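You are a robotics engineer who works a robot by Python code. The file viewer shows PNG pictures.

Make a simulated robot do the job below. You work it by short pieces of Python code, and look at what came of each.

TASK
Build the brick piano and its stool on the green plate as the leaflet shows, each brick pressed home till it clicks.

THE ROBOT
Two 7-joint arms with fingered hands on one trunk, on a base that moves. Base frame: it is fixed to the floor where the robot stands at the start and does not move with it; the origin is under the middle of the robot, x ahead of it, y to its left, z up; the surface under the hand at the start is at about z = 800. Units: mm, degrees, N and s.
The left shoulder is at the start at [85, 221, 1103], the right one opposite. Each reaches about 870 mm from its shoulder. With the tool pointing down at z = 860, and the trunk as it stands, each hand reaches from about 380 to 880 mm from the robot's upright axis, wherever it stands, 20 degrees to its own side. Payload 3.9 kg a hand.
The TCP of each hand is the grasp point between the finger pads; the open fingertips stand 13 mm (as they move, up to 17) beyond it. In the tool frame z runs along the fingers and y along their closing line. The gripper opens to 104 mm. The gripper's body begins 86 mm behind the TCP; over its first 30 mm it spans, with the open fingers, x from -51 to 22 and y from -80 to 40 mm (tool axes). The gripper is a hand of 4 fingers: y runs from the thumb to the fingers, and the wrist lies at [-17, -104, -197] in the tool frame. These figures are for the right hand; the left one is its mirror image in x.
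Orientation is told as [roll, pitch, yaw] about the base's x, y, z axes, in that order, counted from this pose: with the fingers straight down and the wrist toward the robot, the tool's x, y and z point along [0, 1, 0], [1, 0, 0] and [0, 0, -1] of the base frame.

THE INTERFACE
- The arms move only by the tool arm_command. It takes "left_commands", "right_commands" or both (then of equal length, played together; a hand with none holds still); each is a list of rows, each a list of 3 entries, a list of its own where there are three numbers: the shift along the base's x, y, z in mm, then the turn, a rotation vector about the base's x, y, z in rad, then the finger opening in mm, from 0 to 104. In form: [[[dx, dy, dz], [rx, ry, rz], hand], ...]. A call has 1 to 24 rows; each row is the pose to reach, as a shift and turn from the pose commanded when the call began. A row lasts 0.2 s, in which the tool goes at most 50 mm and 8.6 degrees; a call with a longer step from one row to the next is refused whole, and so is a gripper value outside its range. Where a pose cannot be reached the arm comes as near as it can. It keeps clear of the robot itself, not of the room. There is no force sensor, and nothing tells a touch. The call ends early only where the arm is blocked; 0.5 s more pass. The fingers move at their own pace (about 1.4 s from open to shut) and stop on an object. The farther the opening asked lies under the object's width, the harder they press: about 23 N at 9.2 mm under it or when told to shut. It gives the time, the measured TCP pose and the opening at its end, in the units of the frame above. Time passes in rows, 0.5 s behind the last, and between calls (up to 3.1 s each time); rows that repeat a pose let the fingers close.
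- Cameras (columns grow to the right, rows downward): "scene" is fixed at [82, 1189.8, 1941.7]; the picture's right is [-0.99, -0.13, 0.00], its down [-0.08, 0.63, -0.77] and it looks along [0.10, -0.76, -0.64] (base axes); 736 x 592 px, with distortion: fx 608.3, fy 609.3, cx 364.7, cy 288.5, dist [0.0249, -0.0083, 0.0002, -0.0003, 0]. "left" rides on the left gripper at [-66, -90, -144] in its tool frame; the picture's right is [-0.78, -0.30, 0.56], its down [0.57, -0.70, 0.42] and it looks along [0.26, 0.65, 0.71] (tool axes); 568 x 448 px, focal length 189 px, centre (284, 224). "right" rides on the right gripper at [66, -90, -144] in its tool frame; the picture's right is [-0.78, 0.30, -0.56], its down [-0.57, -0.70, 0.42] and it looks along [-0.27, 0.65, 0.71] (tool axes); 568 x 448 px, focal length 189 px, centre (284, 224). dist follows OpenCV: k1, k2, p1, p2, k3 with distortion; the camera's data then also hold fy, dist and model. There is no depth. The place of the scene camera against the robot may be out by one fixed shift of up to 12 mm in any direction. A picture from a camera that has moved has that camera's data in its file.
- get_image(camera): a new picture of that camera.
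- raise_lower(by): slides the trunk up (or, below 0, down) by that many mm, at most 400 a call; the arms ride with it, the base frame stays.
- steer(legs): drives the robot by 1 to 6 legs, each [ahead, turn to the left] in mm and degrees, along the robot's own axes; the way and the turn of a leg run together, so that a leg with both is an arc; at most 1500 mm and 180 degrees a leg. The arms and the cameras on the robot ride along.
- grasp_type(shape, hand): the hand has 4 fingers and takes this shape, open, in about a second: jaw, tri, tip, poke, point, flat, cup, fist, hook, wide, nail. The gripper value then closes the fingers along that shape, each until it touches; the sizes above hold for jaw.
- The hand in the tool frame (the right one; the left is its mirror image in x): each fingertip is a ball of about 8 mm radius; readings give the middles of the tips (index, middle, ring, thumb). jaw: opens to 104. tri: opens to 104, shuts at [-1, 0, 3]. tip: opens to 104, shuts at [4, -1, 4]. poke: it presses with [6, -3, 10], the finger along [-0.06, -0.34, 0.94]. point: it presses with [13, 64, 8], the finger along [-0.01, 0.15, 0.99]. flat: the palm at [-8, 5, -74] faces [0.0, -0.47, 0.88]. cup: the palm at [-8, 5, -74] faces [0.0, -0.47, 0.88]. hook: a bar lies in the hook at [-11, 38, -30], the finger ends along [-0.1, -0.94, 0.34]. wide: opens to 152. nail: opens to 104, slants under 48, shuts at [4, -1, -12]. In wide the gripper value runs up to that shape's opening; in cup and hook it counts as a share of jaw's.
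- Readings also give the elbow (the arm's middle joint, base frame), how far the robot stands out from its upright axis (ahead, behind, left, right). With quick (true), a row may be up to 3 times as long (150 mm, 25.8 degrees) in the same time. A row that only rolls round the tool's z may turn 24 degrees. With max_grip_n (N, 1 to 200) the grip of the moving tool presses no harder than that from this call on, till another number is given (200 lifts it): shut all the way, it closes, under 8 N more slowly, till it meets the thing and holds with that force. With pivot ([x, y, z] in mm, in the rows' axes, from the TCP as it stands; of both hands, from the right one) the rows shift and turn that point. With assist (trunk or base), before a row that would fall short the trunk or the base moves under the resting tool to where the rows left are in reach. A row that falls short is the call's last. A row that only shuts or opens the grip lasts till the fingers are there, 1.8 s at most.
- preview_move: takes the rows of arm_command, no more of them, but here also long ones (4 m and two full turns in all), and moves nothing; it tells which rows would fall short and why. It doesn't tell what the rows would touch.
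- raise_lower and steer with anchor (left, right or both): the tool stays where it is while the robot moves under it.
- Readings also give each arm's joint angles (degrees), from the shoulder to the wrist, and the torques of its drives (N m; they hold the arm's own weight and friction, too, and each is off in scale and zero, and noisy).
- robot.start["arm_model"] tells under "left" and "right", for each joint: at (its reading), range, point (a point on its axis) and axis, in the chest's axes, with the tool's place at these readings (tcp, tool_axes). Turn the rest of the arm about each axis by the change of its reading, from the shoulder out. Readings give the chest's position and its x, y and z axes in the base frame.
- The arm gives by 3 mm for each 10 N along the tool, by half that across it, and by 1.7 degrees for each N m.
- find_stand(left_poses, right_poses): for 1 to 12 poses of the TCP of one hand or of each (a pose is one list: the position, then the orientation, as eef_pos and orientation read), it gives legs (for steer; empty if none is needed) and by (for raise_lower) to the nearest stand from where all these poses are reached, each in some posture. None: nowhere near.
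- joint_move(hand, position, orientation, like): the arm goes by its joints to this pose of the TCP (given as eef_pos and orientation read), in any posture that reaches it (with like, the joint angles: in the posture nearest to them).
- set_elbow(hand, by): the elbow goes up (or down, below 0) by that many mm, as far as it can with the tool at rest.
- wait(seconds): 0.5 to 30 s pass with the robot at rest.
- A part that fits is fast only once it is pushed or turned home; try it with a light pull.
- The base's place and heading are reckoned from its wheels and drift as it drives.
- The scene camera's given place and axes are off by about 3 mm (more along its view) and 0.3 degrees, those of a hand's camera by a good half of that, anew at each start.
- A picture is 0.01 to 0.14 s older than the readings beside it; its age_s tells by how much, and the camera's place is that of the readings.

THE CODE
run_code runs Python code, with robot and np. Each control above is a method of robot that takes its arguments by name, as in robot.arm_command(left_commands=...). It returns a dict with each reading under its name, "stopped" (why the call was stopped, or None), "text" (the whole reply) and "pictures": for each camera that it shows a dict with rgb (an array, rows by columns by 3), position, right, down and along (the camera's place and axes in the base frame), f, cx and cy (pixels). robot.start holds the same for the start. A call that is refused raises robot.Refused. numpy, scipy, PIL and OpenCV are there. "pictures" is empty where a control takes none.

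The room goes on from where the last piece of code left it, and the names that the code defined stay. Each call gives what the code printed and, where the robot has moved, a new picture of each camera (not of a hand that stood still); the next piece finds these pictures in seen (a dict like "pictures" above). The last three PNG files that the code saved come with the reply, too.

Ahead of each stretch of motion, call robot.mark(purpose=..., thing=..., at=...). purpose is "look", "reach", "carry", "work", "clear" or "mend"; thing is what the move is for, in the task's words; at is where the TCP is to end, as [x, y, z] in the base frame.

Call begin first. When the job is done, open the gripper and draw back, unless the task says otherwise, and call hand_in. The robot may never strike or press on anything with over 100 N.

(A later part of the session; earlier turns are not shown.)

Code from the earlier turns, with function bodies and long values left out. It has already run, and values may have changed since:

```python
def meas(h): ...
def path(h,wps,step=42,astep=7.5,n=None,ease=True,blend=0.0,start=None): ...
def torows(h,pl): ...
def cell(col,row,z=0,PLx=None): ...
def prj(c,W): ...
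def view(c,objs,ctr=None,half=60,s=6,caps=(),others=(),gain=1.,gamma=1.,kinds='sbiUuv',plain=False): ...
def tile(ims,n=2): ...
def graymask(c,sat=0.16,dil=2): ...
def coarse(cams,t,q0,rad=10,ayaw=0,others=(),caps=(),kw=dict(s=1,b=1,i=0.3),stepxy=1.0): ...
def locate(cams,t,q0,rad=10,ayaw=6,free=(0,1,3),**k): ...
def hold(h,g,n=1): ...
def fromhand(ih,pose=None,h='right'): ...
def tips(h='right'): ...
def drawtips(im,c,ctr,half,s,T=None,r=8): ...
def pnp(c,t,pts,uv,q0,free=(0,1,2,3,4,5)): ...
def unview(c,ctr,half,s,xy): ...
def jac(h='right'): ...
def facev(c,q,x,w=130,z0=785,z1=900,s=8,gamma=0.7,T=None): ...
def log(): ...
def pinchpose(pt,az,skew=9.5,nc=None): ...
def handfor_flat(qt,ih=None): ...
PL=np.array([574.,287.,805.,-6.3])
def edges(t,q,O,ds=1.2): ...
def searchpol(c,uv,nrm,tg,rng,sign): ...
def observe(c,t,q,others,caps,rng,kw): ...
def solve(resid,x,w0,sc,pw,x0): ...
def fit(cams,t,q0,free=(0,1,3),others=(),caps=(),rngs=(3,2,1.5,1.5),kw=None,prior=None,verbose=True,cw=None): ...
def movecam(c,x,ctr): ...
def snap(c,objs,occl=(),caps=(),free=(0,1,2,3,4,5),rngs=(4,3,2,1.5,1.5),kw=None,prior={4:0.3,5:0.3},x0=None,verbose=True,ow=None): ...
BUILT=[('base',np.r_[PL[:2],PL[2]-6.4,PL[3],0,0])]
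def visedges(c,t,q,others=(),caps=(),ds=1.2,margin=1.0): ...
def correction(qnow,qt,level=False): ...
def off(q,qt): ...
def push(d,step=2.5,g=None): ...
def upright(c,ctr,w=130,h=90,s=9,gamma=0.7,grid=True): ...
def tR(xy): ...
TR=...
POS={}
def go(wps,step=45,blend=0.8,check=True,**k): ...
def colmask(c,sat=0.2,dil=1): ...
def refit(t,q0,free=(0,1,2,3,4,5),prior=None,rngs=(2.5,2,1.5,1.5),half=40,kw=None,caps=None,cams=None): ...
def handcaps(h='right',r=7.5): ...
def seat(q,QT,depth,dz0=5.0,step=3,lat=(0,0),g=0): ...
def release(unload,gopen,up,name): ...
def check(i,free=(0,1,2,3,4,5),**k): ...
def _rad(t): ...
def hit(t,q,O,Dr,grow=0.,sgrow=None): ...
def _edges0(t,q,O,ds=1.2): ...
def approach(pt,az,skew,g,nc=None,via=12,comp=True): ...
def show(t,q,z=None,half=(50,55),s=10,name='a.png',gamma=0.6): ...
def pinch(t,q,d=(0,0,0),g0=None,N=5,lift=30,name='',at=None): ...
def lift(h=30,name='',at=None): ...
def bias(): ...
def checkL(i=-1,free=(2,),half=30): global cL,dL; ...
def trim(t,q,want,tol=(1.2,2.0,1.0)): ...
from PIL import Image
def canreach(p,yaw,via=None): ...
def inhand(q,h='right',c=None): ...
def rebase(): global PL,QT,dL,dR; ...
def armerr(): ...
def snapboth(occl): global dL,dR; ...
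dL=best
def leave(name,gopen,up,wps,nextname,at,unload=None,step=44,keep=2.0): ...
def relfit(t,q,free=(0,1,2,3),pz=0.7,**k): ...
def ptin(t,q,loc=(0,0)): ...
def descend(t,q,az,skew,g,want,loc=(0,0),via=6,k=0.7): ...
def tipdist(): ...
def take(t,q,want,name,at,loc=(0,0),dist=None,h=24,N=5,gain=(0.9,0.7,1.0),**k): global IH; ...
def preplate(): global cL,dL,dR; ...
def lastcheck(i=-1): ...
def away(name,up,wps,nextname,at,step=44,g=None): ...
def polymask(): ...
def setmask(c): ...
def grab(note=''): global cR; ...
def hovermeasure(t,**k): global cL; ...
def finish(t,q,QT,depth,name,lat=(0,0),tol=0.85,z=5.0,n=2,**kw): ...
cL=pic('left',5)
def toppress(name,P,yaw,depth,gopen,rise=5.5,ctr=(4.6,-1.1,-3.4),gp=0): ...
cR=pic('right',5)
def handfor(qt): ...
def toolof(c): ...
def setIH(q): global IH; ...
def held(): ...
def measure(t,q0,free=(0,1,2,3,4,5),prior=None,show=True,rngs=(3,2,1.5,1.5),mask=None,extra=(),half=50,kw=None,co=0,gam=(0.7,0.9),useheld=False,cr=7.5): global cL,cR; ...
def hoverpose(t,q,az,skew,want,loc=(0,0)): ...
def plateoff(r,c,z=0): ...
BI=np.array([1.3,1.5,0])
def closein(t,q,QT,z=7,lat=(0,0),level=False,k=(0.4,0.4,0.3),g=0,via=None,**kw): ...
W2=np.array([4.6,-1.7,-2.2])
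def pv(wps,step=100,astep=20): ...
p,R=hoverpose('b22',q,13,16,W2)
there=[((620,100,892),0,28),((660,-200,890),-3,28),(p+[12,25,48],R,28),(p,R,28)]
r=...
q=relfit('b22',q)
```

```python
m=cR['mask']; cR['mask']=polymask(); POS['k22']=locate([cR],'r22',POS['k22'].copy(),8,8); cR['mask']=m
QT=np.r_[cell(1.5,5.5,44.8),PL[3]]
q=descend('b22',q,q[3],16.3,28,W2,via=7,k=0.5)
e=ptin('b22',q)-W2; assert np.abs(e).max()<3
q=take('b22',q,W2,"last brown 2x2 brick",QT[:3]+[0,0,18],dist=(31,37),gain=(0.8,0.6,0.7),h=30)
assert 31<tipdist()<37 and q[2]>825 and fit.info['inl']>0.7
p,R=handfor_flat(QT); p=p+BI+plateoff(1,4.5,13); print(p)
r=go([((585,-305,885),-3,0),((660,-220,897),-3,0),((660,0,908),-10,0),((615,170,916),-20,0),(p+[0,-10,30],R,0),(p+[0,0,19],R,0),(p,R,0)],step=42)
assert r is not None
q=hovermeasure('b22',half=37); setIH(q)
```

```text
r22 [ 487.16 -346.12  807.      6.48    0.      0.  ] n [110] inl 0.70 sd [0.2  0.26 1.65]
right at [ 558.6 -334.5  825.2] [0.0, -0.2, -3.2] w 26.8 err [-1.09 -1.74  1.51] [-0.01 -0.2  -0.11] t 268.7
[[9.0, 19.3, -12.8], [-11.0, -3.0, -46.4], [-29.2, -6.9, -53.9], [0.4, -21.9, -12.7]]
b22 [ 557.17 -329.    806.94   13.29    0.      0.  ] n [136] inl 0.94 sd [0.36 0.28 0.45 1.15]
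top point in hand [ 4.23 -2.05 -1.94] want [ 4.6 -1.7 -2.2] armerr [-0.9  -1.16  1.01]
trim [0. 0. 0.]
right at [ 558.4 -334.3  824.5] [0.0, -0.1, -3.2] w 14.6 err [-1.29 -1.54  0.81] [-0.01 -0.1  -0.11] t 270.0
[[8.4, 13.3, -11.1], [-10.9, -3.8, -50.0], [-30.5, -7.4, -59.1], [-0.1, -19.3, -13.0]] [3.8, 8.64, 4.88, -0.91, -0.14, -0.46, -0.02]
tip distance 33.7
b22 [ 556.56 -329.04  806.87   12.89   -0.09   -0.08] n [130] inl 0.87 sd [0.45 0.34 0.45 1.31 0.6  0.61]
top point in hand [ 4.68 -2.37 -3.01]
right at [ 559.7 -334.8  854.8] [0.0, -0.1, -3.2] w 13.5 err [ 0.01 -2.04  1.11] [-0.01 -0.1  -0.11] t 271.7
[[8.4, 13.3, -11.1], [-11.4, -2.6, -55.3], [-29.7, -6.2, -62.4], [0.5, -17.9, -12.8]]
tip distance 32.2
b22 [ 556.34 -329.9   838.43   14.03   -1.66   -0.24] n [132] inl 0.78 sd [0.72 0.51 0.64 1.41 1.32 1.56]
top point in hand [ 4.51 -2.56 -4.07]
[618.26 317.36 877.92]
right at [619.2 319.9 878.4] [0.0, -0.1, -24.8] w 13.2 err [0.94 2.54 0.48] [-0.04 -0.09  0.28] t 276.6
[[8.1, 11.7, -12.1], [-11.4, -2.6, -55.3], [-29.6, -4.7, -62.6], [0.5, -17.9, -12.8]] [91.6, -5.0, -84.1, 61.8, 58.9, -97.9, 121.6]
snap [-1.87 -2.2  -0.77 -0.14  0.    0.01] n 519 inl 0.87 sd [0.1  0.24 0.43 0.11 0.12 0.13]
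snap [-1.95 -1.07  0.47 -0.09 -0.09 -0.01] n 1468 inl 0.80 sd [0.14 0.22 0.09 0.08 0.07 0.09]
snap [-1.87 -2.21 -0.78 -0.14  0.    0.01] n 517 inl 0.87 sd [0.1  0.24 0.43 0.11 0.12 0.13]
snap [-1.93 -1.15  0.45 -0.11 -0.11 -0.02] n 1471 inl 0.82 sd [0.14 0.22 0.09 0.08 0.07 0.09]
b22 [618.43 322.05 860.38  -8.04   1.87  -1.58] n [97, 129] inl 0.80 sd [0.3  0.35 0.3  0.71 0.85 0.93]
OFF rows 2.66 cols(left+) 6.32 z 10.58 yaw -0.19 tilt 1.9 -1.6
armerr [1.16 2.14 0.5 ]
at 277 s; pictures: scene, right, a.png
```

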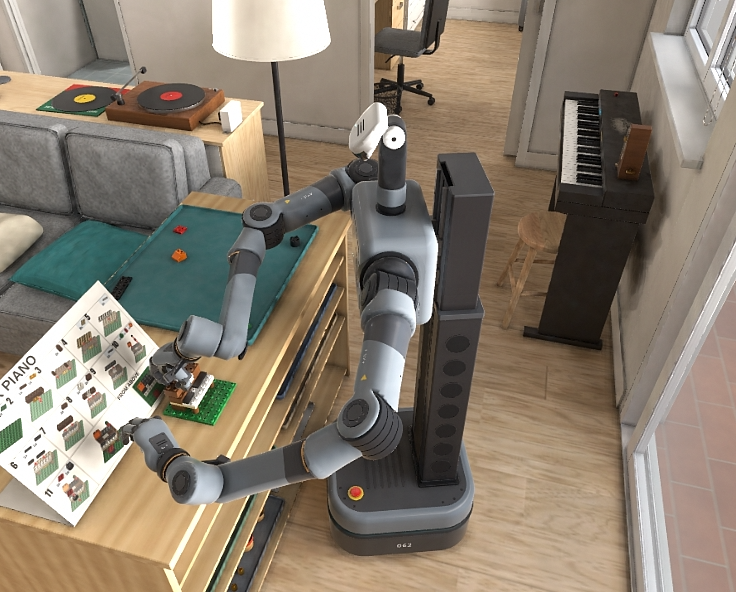

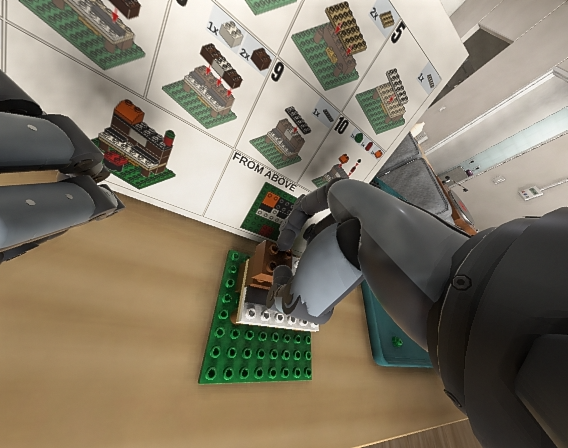

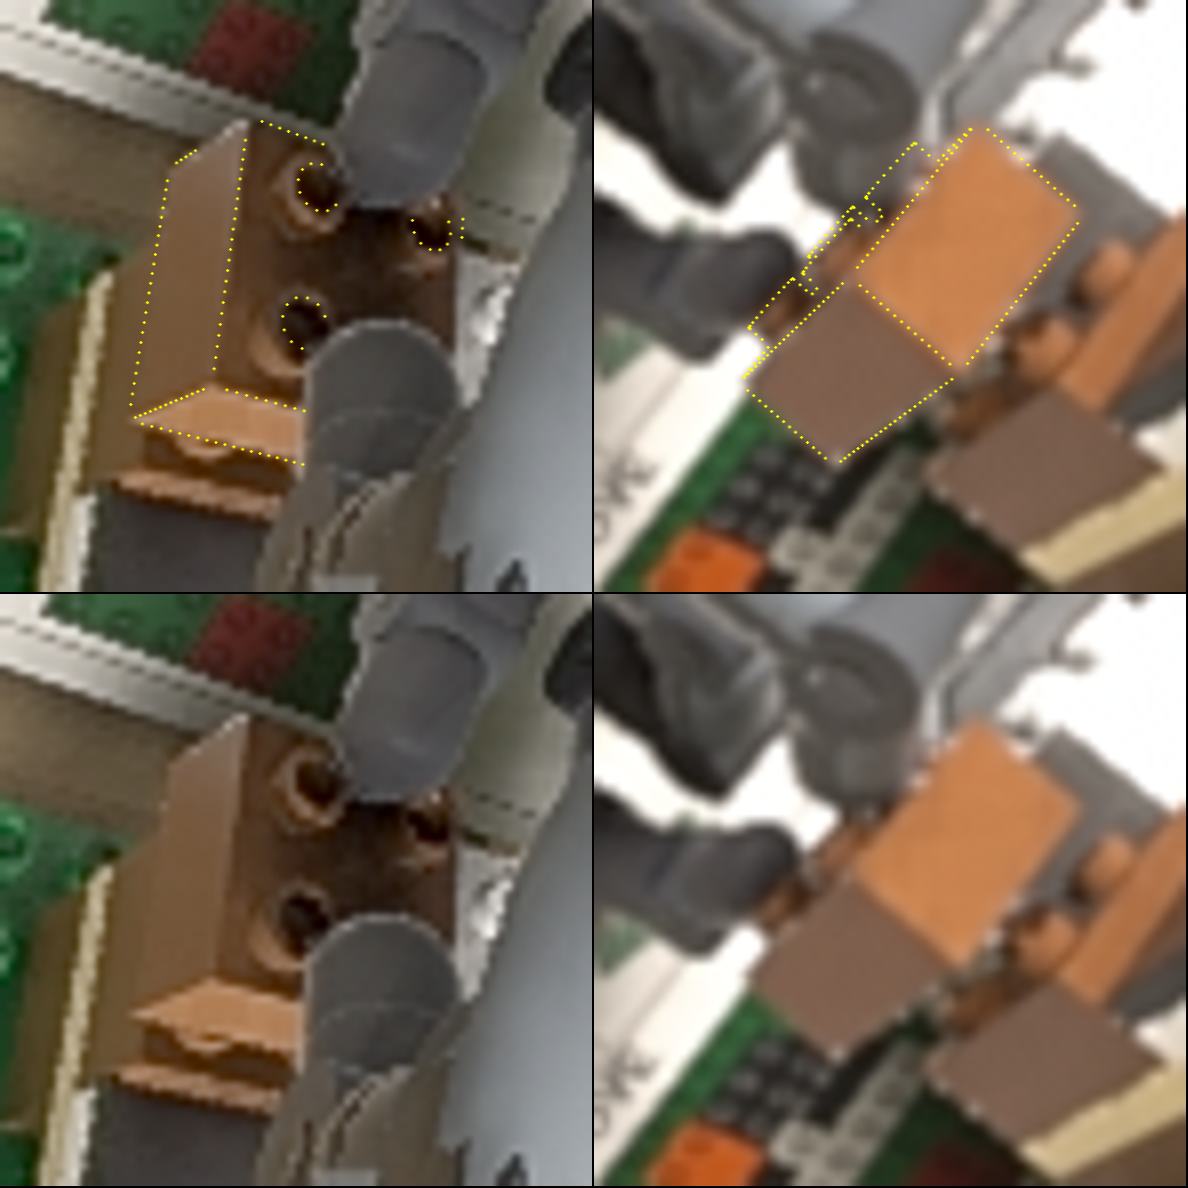

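```python
q,d=closein('b22',q,QT,z=6.2,lat=(0,0.8),k=(0.6,0.7,0.3),half=37)
q=finish('b22',q,QT,15,"last brown 2x2 brick",lat=(0,0.25),half=37)
```

```text
right at [615.6 314.1 875. ] [0.1, -0.1, -24.8] w 13.2 err [0.03 0.35 1.3 ] [ 0.05 -0.13  0.1 ] t 277.7
snap [-2.04 -2.38 -0.1  -0.26  0.   -0.  ] n 537 inl 0.89 sd [0.1  0.23 0.42 0.11 0.12 0.13]
snap [-1.92 -0.98  0.49 -0.05 -0.07 -0.03] n 1436 inl 0.80 sd [0.14 0.23 0.1  0.08 0.07 0.08]
b22 [614.64 317.36 857.39  -7.28   1.58  -2.21] n [118, 130] inl 0.83 sd [0.28 0.29 0.29 0.72 0.78 0.88]
OFF rows -0.45 cols(left+) 1.15 z 7.59 yaw 0.57 tilt 1.6 -2.2
armerr [-0.3   0.76  1.18]
right at [614.2 315.2 871.5] [0.2, -0.3, -25.3] w 13.3 err [-1.67  2.41  0.4 ] [ 0.05 -0.36  0.17] t 278.2
snap [-2.71 -2.7   0.15 -0.16 -0.   -0.  ] n 528 inl 0.89 sd [0.1  0.23 0.41 0.11 0.12 0.13]
snap [-1.88 -1.05  0.31 -0.07 -0.09 -0.05] n 1438 inl 0.78 sd [0.14 0.23 0.1  0.08 0.07 0.09]
b22 [614.57 317.54 854.49  -7.99   1.1   -2.24] n [111, 131] inl 0.84 sd [0.38 0.35 0.28 0.76 0.81 1.  ]
OFF rows -0.54 cols(left+) 1.32 z 4.69 yaw -0.13 tilt 1.1 -2.2
armerr [-0.64  2.54  0.47]
right at [615.1 312.1 871. ] [0.2, -0.2, -25.3] w 13.2 err [-1.16  0.45 -0.1 ] [ 0.1  -0.27  0.04] t 279.3
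snap [-1.49 -1.51  1.17 -0.1   0.   -0.01] n 543 inl 0.90 sd [0.09 0.22 0.4  0.1  0.12 0.13]
snap [-1.44 -0.62  0.51  0.03 -0.12 -0.03] n 1440 inl 0.78 sd [0.14 0.23 0.1  0.08 0.07 0.08]
b22 [615.72 315.86 853.57  -7.82   2.06  -3.04] n [122, 132] inl 0.83 sd [0.28 0.3  0.27 0.74 0.77 0.85]
OFF rows 0.82 cols(left+) -0.18 z 3.77 yaw 0.03 tilt 2.1 -3.0
armerr [-0.7   0.64 -0.61]
NOT PRESSED
at 279 s; pictures: scene, right, a.png
```

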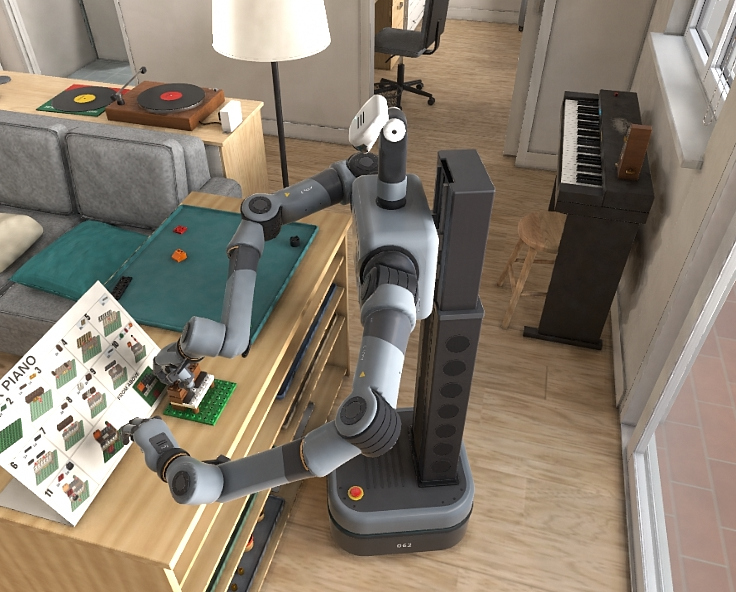

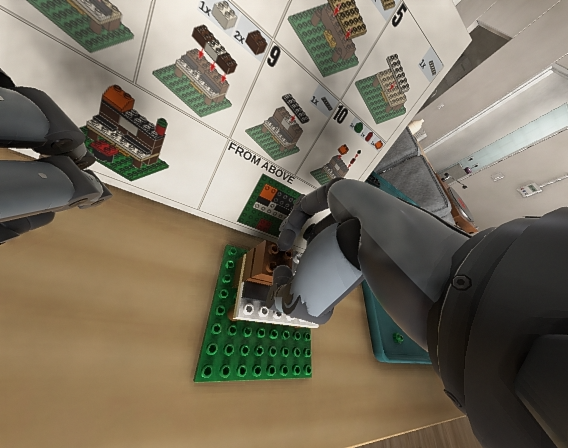

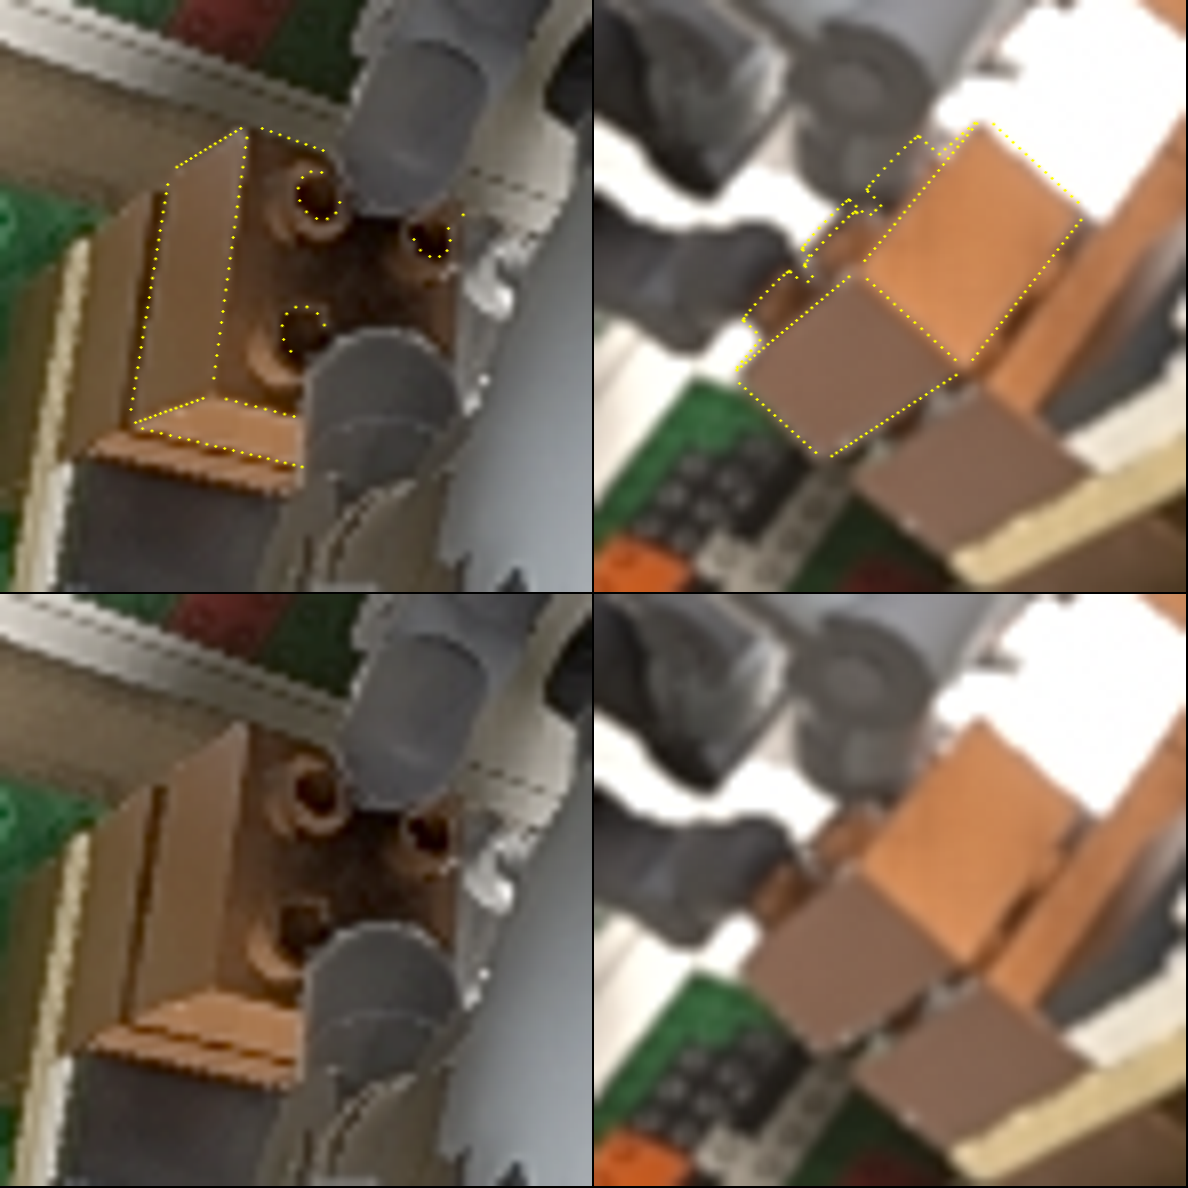

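```python
robot.mark(purpose="work",thing="last brown 2x2 brick",at=(meas('right')[0]-[0,0,4]).round().tolist())
seat(q,QT,15,dz0=3.2,step=3.2,lat=(0.3,0))
q=measure('b22',np.r_[QT,0,0],half=37); off(q,QT)
```

```text
right at [616.  313.1 865.7] [0.8, -0.4, -25.3] w 16.8 err [ 0.23  1.2  13.37] [ 0.55 -0.7   0.07] t 281.2
[[8.0, 12.6, -11.4], [-11.4, -2.6, -55.3], [-29.6, -4.7, -62.6], [-0.1, -17.8, -14.2]] [6.69, 2.69, 2.66, 0.59, 1.73, 0.08, -0.25]
snap [-1.87 -2.6   0.19 -0.02 -0.01  0.  ] n 530 inl 0.90 sd [0.09 0.22 0.39 0.1  0.12 0.13]
snap [-1.75 -1.42 -1.17  0.09 -0.05  0.02] n 1364 inl 0.78 sd [0.15 0.24 0.1  0.08 0.07 0.09]
b22 [615.64 316.67 849.72  -7.53   2.58  -0.11] n [95, 92] inl 0.86 sd [0.39 0.47 0.37 0.74 1.09 1.09]
OFF rows 0.63 cols(left+) 0.61 z -0.08 yaw 0.32 tilt 2.6 -0.1
at 281 s; pictures: scene, right, a.png
```

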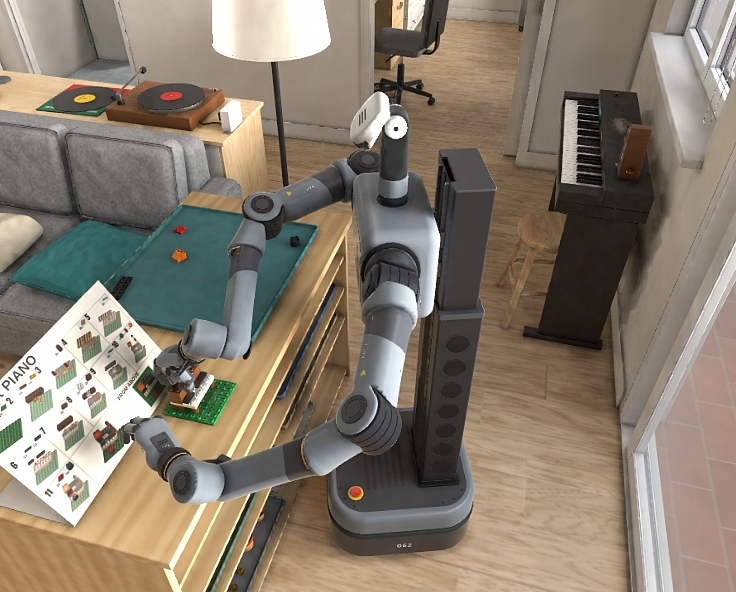

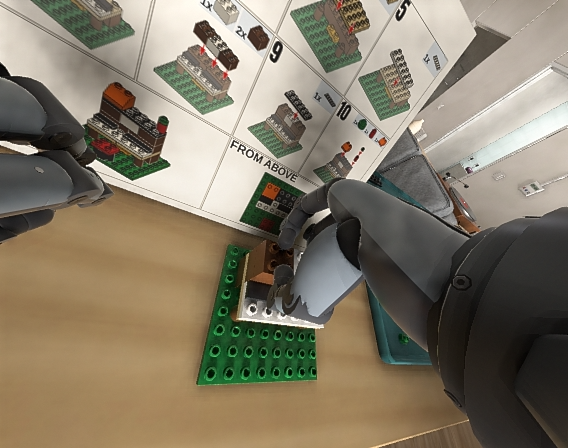

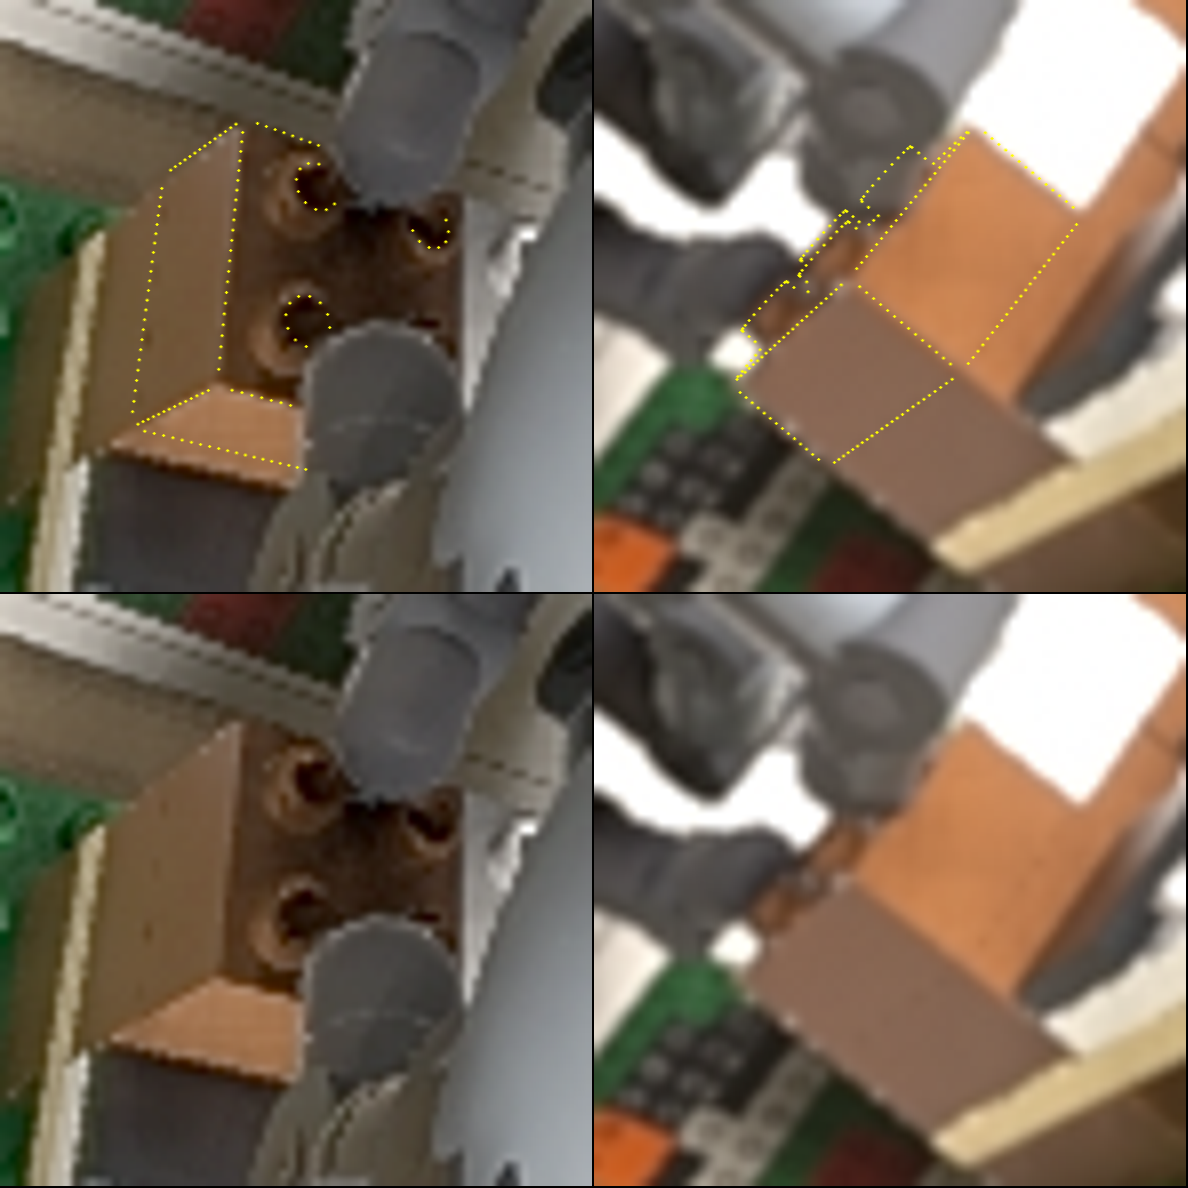

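```python
BUILT.append(('b22',np.r_[QT,0,0])); print(TR)
q=POS['k26'].copy(); MASKMODE='poly'
p,R=hoverpose('p26',q,q[3],16,W2); print(p)
r=leave("last brown 2x2 brick",24,15,[((612,270,897),-23,26),((630,130,897),-18,28),((720,50,885),-15,28),(p+[-35,20,52],R,28),(p+[0,0,36],R,28),(p+[0,0,21],R,28)],"black 2x6 plate",p,keep=3)
assert r is not None
grab(); q=locate([cR],'p26',q,9,6,caps=handcaps()); q=relfit('p26',q); print(ptin('p26',q),armerr()); show('p26',q,half=(85,85),s=6,gamma=0.5)
preplate(); lastcheck()
Image.fromarray(upright(dL,cell(3.5,4,35),150,110,7)).save('b.png')
```

```text
{'yel': ('p12', [725, -378, 807.0, 5]), 'b23a': ('b23', [730, -445, 807.0, 55]), 'b23b': ('b23', [872, -297, 807.0, 50]), 'legA': ('r11', [675, 53, 807.0, 0]), 'legB': ('r11', [663, -238, 807.0, 0]), 'tanA': ('p43', [719, -175, 807.0, 65]), 'tanB': ('p43', [893, -194, 807.0, 53]), 'w26': ('p26', [632, -115, 807.0, -28]), 't12': ('t12', [580, -55, 807.0, 50]), 't13': ('t13', [721, 22, 807.0, 12]), 'b22a': ('b22', [804, -124, 807.0, -23]), 'b22b': ('b22', [558, -323, 807.0, 12]), 'w22': ('b22', [566, 33, 807.0, -3]), 'k26': ('p26', [938, -69, 807.0, 0]), 'ora': ('s22', [823, -230, 807.0, -123]), 'red1': ('r11', [562, -366, 807.0, 0]), 'grn': ('rp11', [531, 45, 807.0, 0]), 'k22': ('r22', [490, -340, 807.0, 0]), 'red': ('p22', [872, -365, 807.0, -12])}
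[936.63 -73.9  811.2 ]
right at [616.2 311.5 883.8] [0.1, -0.1, -25.4] w 24.2 err [ 0.43 -0.4   2.1 ] [ 0.05 -0.13 -0.03] t 283.6
right at [937.8 -74.  835.1] [-0.2, 0.0, -14.3] w 27.7 err [ 1.17 -0.1   2.9 ] [-0.19  0.05  0.2 ] t 287.1
[[8.3, 20.8, -12.6], [-11.3, -3.8, -46.2], [-29.4, -7.0, -53.9], [-0.5, -22.1, -12.6]] [79.6, 38.9, -99.4, 55.0, 64.6, -49.0, 77.7]
p26 [938.37 -69.93 807.     1.43   0.     0.  ] n [201] inl 0.96 sd [0.2  0.16 0.41]
p26 [938.37 -69.93 807.01   1.44   0.     0.  ] n [202] inl 0.96 sd [0.27 0.22 0.43 0.41]
[ 5.08  0.2  21.3 ] [ 0.74 -0.46  2.72]
snap [ 0.27 -0.32 -1.1   0.08 -0.02 -0.02] n 1546 inl 0.79 sd [0.14 0.22 0.09 0.08 0.07 0.08]
PL [577.09 288.2  805.    -8.03]
b22 [613.25 315.42 849.78  -8.03  -0.57   1.3 ] n [156] inl 0.68 sd [0.31 0.83 0.8 ]
OFF rows 0.00 cols(left+) 0.00 z -0.02 yaw 0.00 tilt -0.6 1.3
at 287 s; pictures: scene, right, a.png, b.png
```

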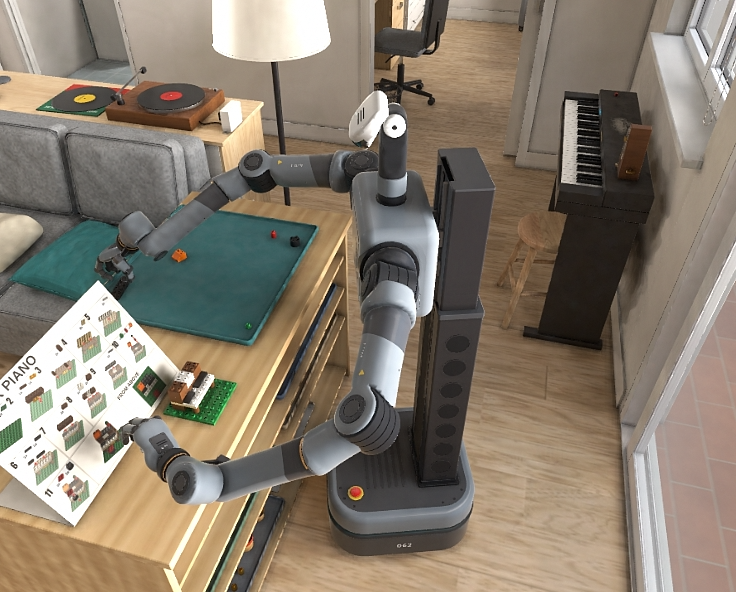

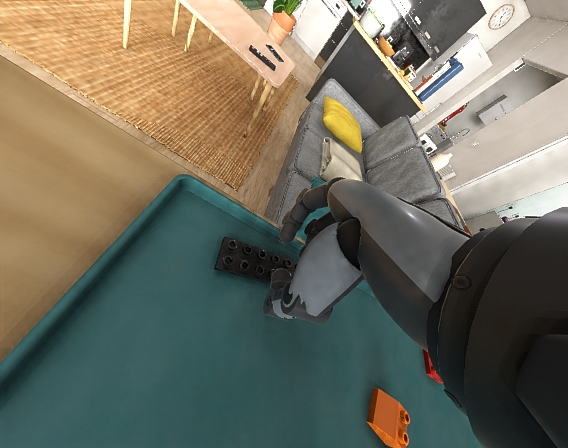

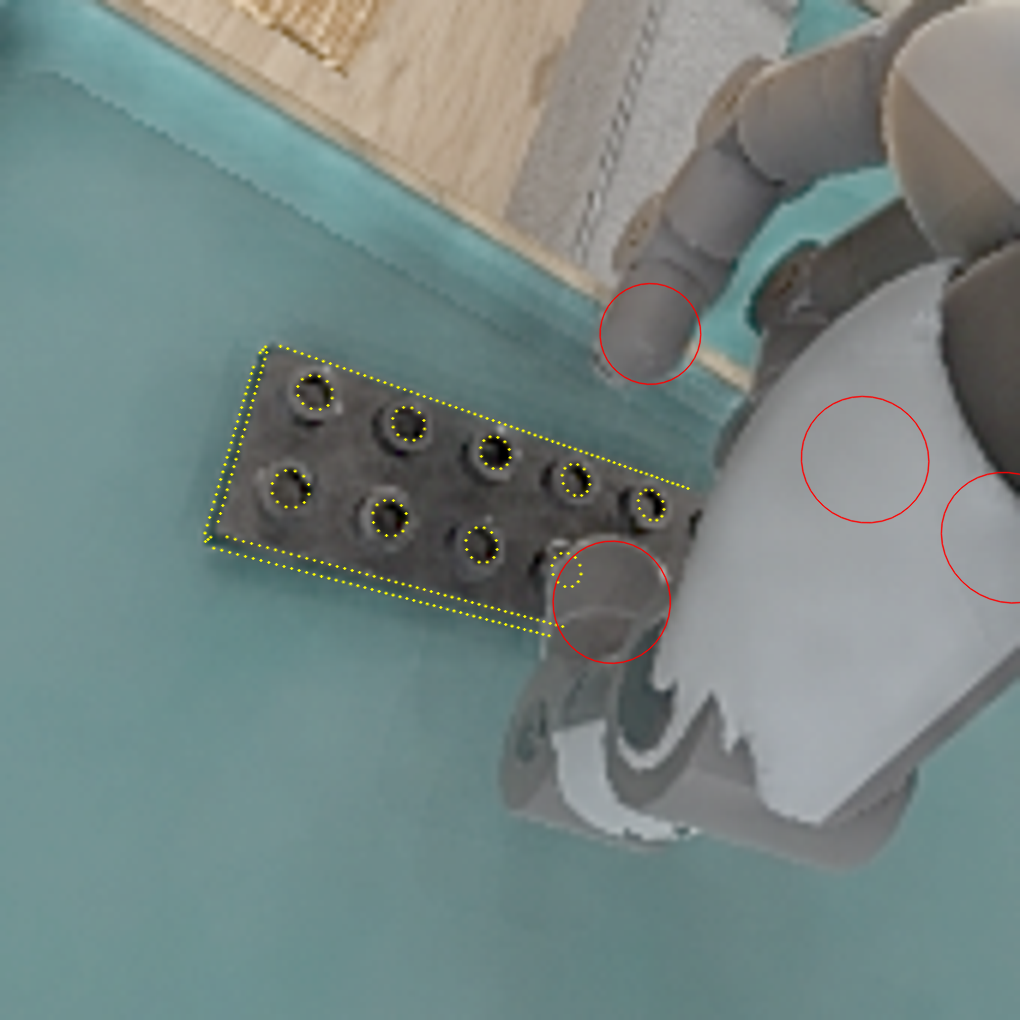

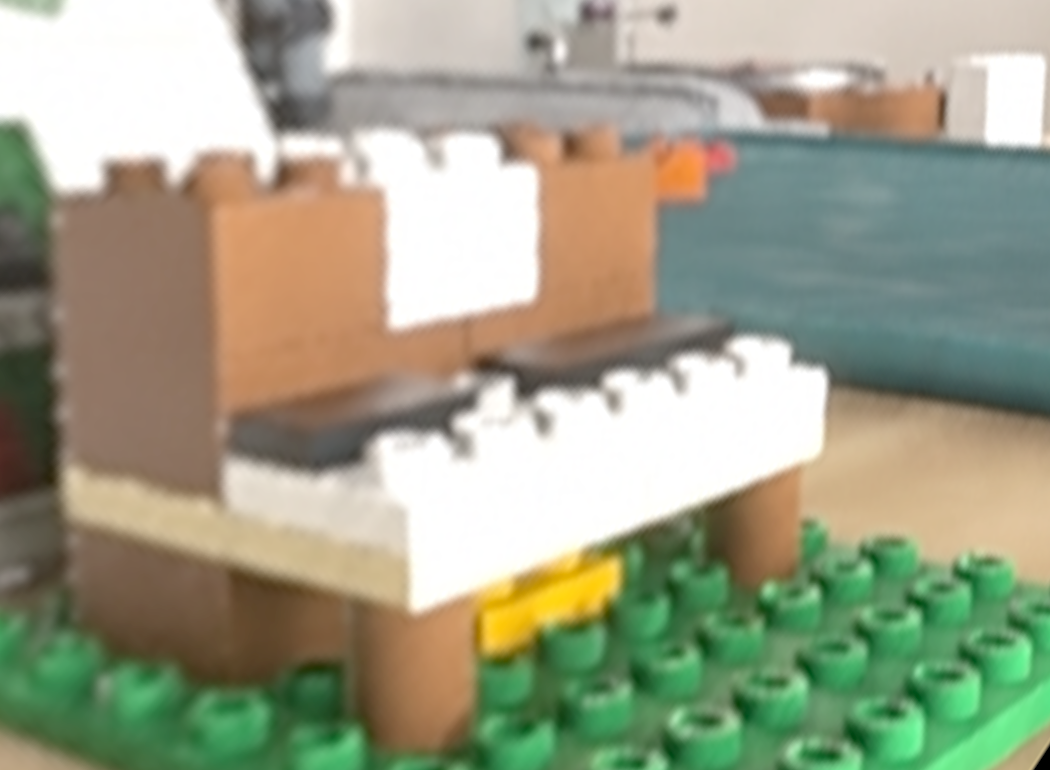

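```python
u=prj(cR,q[:3]+[0,0,6.4]); x0,y0=int(u[0]-85),int(u[1]-85)
def ray(c,uv):
    d=c['along']+c['right']*(uv[0]-c['cx'])/c['f']+c['down']*(uv[1]-c['cy'])/c['f']; return d
def onz(c,uv,z): d=ray(c,uv); return c['position']+d*(z-c['position'][2])/d[2]
Z=lambda a:((a[0]+0.5)/6-0.5+x0,(a[1]+0.5)/6-0.5+y0)
foot=[onz(cR,Z(a),807) for a in ((55,72),(300,215),(560,365))]; print(np.array(foot))
for z in (812,815,818,821,824): print(z,np.array([onz(cR,Z(a),z) for a in ((88,0),(340,148),(600,303))]).round(1).tolist())
Image.fromarray(cR['rgb'][150:270,130:310]).resize((1260,840),Image.BICUBIC).save('a.png')
c=robot.get_image(camera='left')['pictures']['left']; Image.fromarray(upright(cL,[520,70,812],160,70,7)).save('b.png')
```

```text
[[989.2   23.69 807.  ]
 [982.32 -20.79 807.  ]
 [974.07 -76.36 807.  ]]
812 [[1001.9, 24.0, 812.0], [995.9, -22.9, 812.0], [987.9, -80.6, 812.0]]
815 [[999.4, 23.8, 815.0], [993.5, -22.3, 815.0], [985.7, -78.9, 815.0]]
818 [[997.0, 23.5, 818.0], [991.2, -21.7, 818.0], [983.5, -77.3, 818.0]]
821 [[994.5, 23.3, 821.0], [988.8, -21.0, 821.0], [981.3, -75.6, 821.0]]
824 [[992.1, 23.1, 824.0], [986.5, -20.4, 824.0], [979.1, -73.9, 824.0]]
at 287 s; pictures: a.png, b.png
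```

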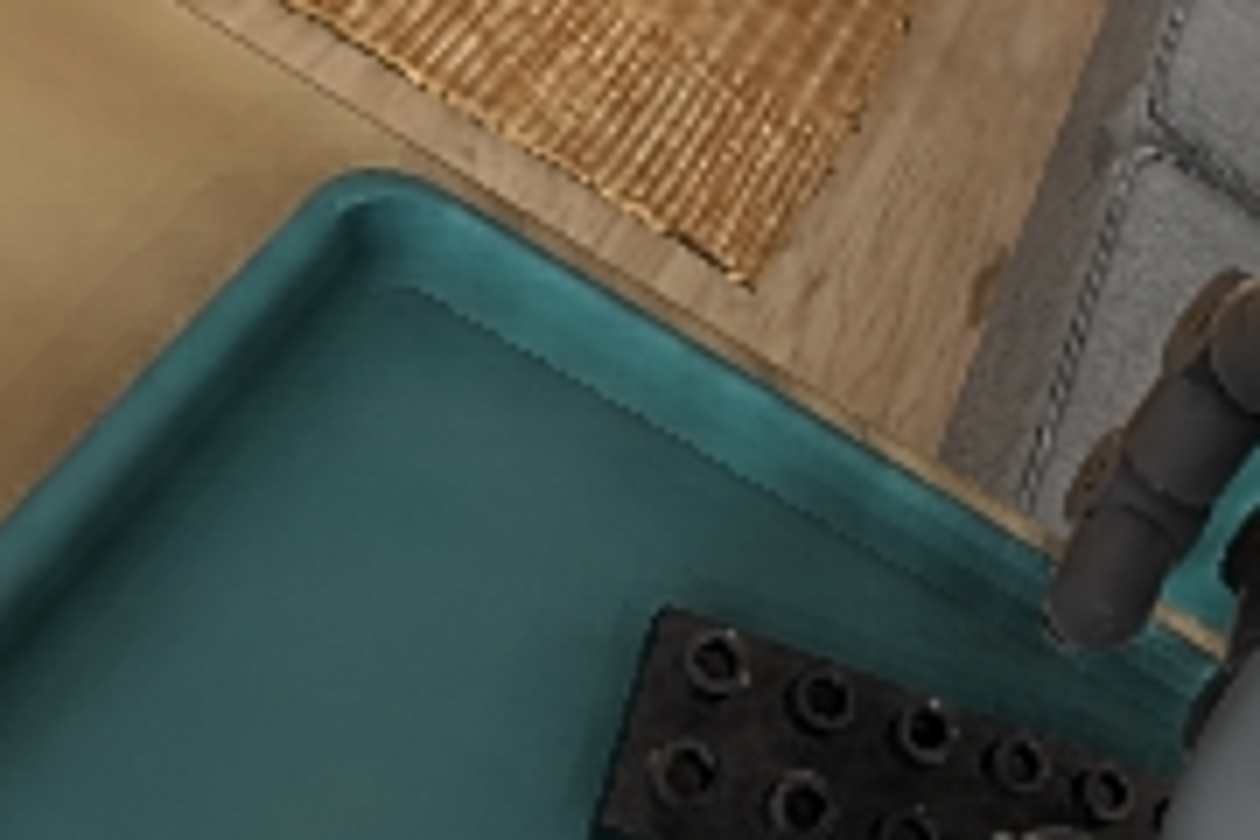

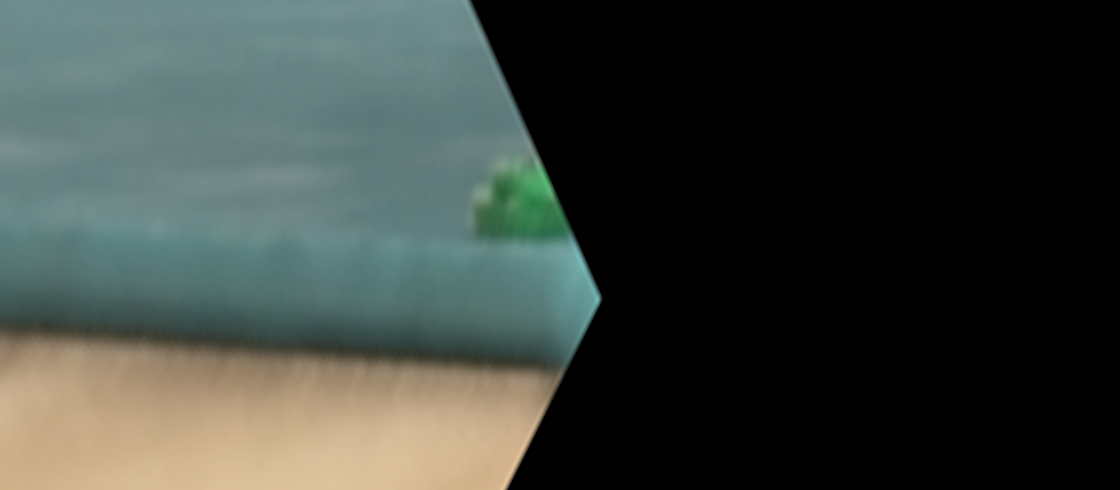

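```python
QT=np.r_[cell(3.5,5.5,64),PL[3]]
q=descend('p26',q,q[3],16.3,27,W2,via=7,k=0.5)
e=ptin('p26',q)-W2; assert np.abs(e).max()<3
q=take('p26',q,W2,"black 2x6 plate",QT[:3]+[0,0,4],dist=(31,37),gain=(0.8,0.6,0.7),h=26); show('p26',q,half=(75,60),s=7,gamma=0.5)
```

```text
right at [938.8 -73.  810.5] [-0.2, -0.1, -14.9] w 27.7 err [-0.1   1.21  0.46] [-0.22 -0.05 -0.04] t 288.3
[[8.3, 20.8, -12.6], [-11.3, -3.8, -46.2], [-29.4, -7.0, -53.9], [-0.5, -22.1, -12.6]]
p26 [938.1  -69.89 807.03   1.4    0.     0.  ] n [177] inl 0.92 sd [0.32 0.22 0.42 0.48]
top point in hand [ 3.47 -1.83 -1.46] want [ 4.6 -1.7 -2.2] armerr [-0.01  0.85  1.21]
trim [-0.3  -0.85 -0.52]
right at [938.5 -74.5 810.7] [-0.2, -0.1, -14.9] w 17.3 err [-0.09  0.57  1.18] [-0.22 -0.05 -0.04] t 289.6
[[7.9, 14.5, -12.3], [-11.1, -2.9, -48.4], [-29.7, -6.9, -56.0], [0.1, -19.2, -13.2]] [20.82, 5.61, 5.84, -2.56, -1.08, 0.14, -0.02]
tip distance 34.6
p26 [937.44 -69.37 806.92   0.36  -0.14  -0.02] n [167] inl 0.92 sd [0.38 0.3  0.43 0.58 0.58 0.6 ]
top point in hand [ 4.65 -1.79 -3.56]
right at [937.9 -76.3 837. ] [-0.1, -0.1, -14.9] w 14.4 err [-0.69 -1.23  1.48] [-0.12 -0.07 -0.04] t 291.1
[[7.5, 13.7, -10.9], [-11.3, -3.4, -53.0], [-29.7, -5.5, -60.0], [0.1, -17.9, -12.5]]
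tip distance 32.5
p26 [936.5  -71.43 833.79   1.97  -0.44   1.66] n [181] inl 0.83 sd [0.47 0.5  0.59 0.74 1.23 1.31]
top point in hand [ 4.23 -2.42 -3.52]
at 291 s; pictures: scene, right, a.png
```

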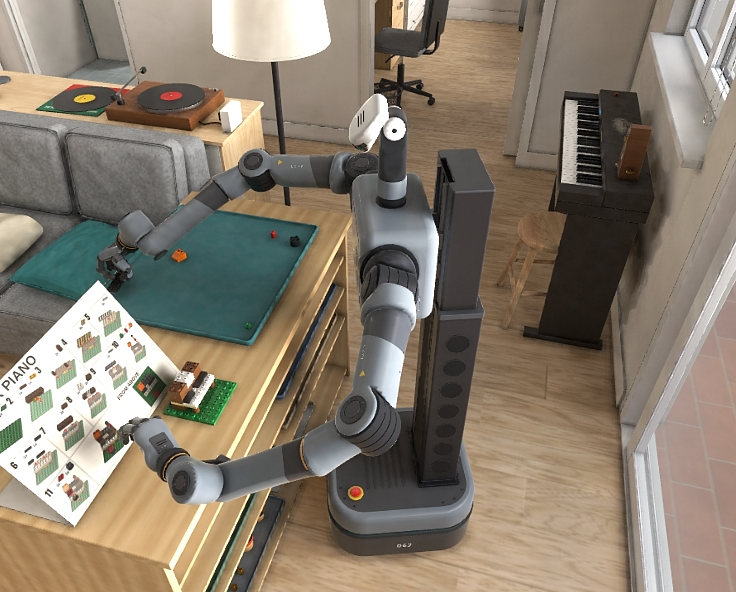

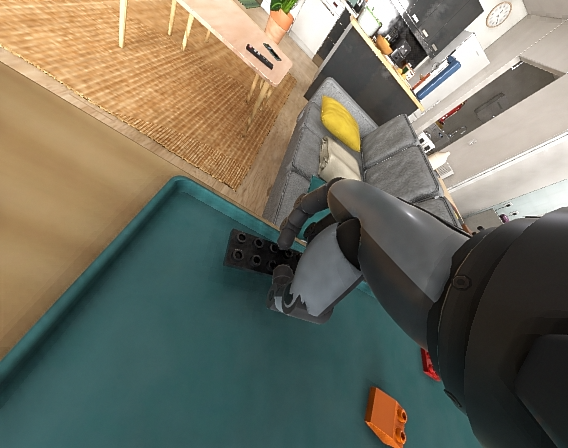

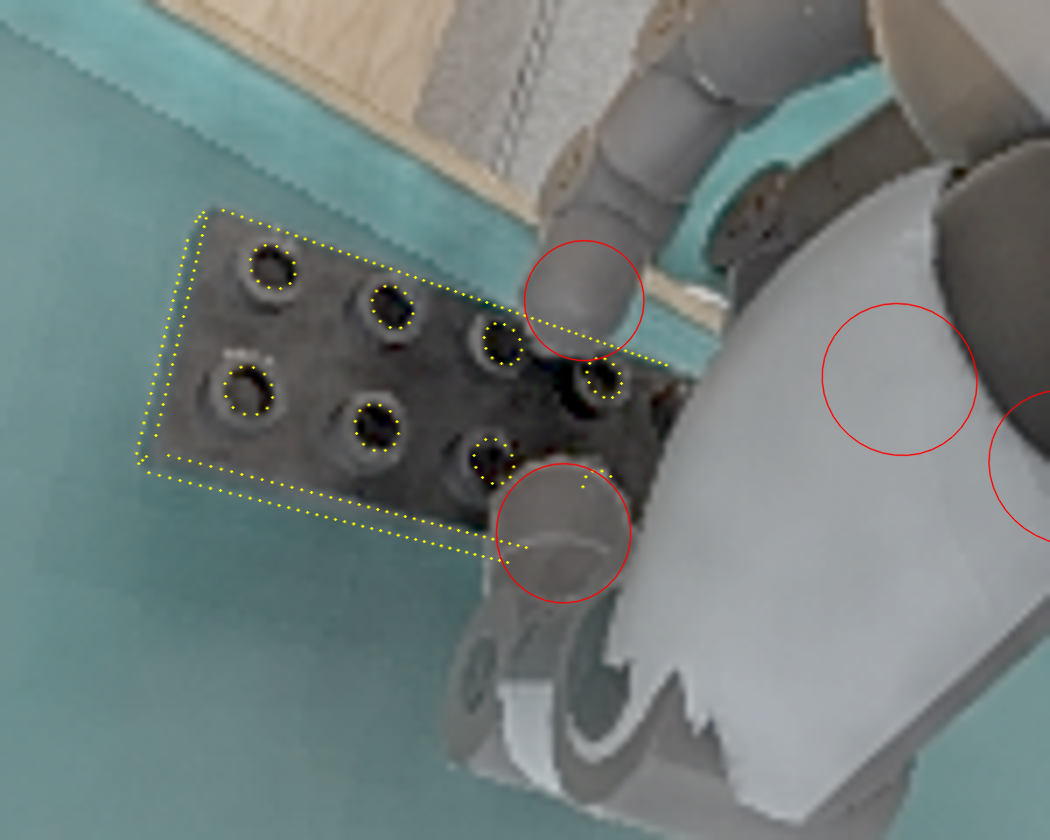

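```python
p,R=handfor_flat(QT); p=p+BI+plateoff(0,0,13); print(p)
r=go([((900,-62,872),-15,0),((700,30,900),-20,0),((620,135,908),-24,0),(p+[0,-25,20],R,0),(p+[0,0,8],R,0),(p,R,0)],step=42)
assert r is not None
KK=dict(half=60,gam=(0.5,0.8))
q=hovermeasure('p26',**KK); setIH(q)
```

```text
[610.69 280.39 884.87]
right at [609.6 281.  882.9] [0.0, 0.0, -24.9] w 14.3 err [-1.09  0.61 -1.97] [0.   0.   0.01] t 294.6
[[7.5, 13.7, -10.9], [-11.0, -1.3, -55.0], [-30.3, -5.0, -62.5], [0.1, -17.9, -12.5]] [96.5, 5.0, -92.6, 78.1, 68.2, -93.9, 131.0]
snap [-3.29 -1.62 -0.28 -0.04 -0.01 -0.02] n 681 inl 0.89 sd [0.08 0.15 0.38 0.1  0.12 0.12]
snap [-2.15 -1.38 -0.19 -0.21 -0.13 -0.03] n 1593 inl 0.74 sd [0.14 0.22 0.09 0.08 0.07 0.09]
snap [-3.3  -1.65 -0.32 -0.05 -0.03  0.01] n 681 inl 0.89 sd [0.08 0.15 0.38 0.1  0.12 0.12]
snap [-2.16 -1.41 -0.19 -0.21 -0.14 -0.02] n 1584 inl 0.77 sd [0.14 0.21 0.09 0.08 0.07 0.08]
p26 [606.53 284.56 877.88  -7.54   0.94   2.54] n [197, 199] inl 0.91 sd [0.18 0.17 0.21 0.35 0.25 0.7 ]
OFF rows -2.34 cols(left+) 0.51 z 8.88 yaw 0.49 tilt 0.9 2.5
armerr [-0.82  0.72 -2.17]
at 295 s; pictures: scene, right, a.png
```

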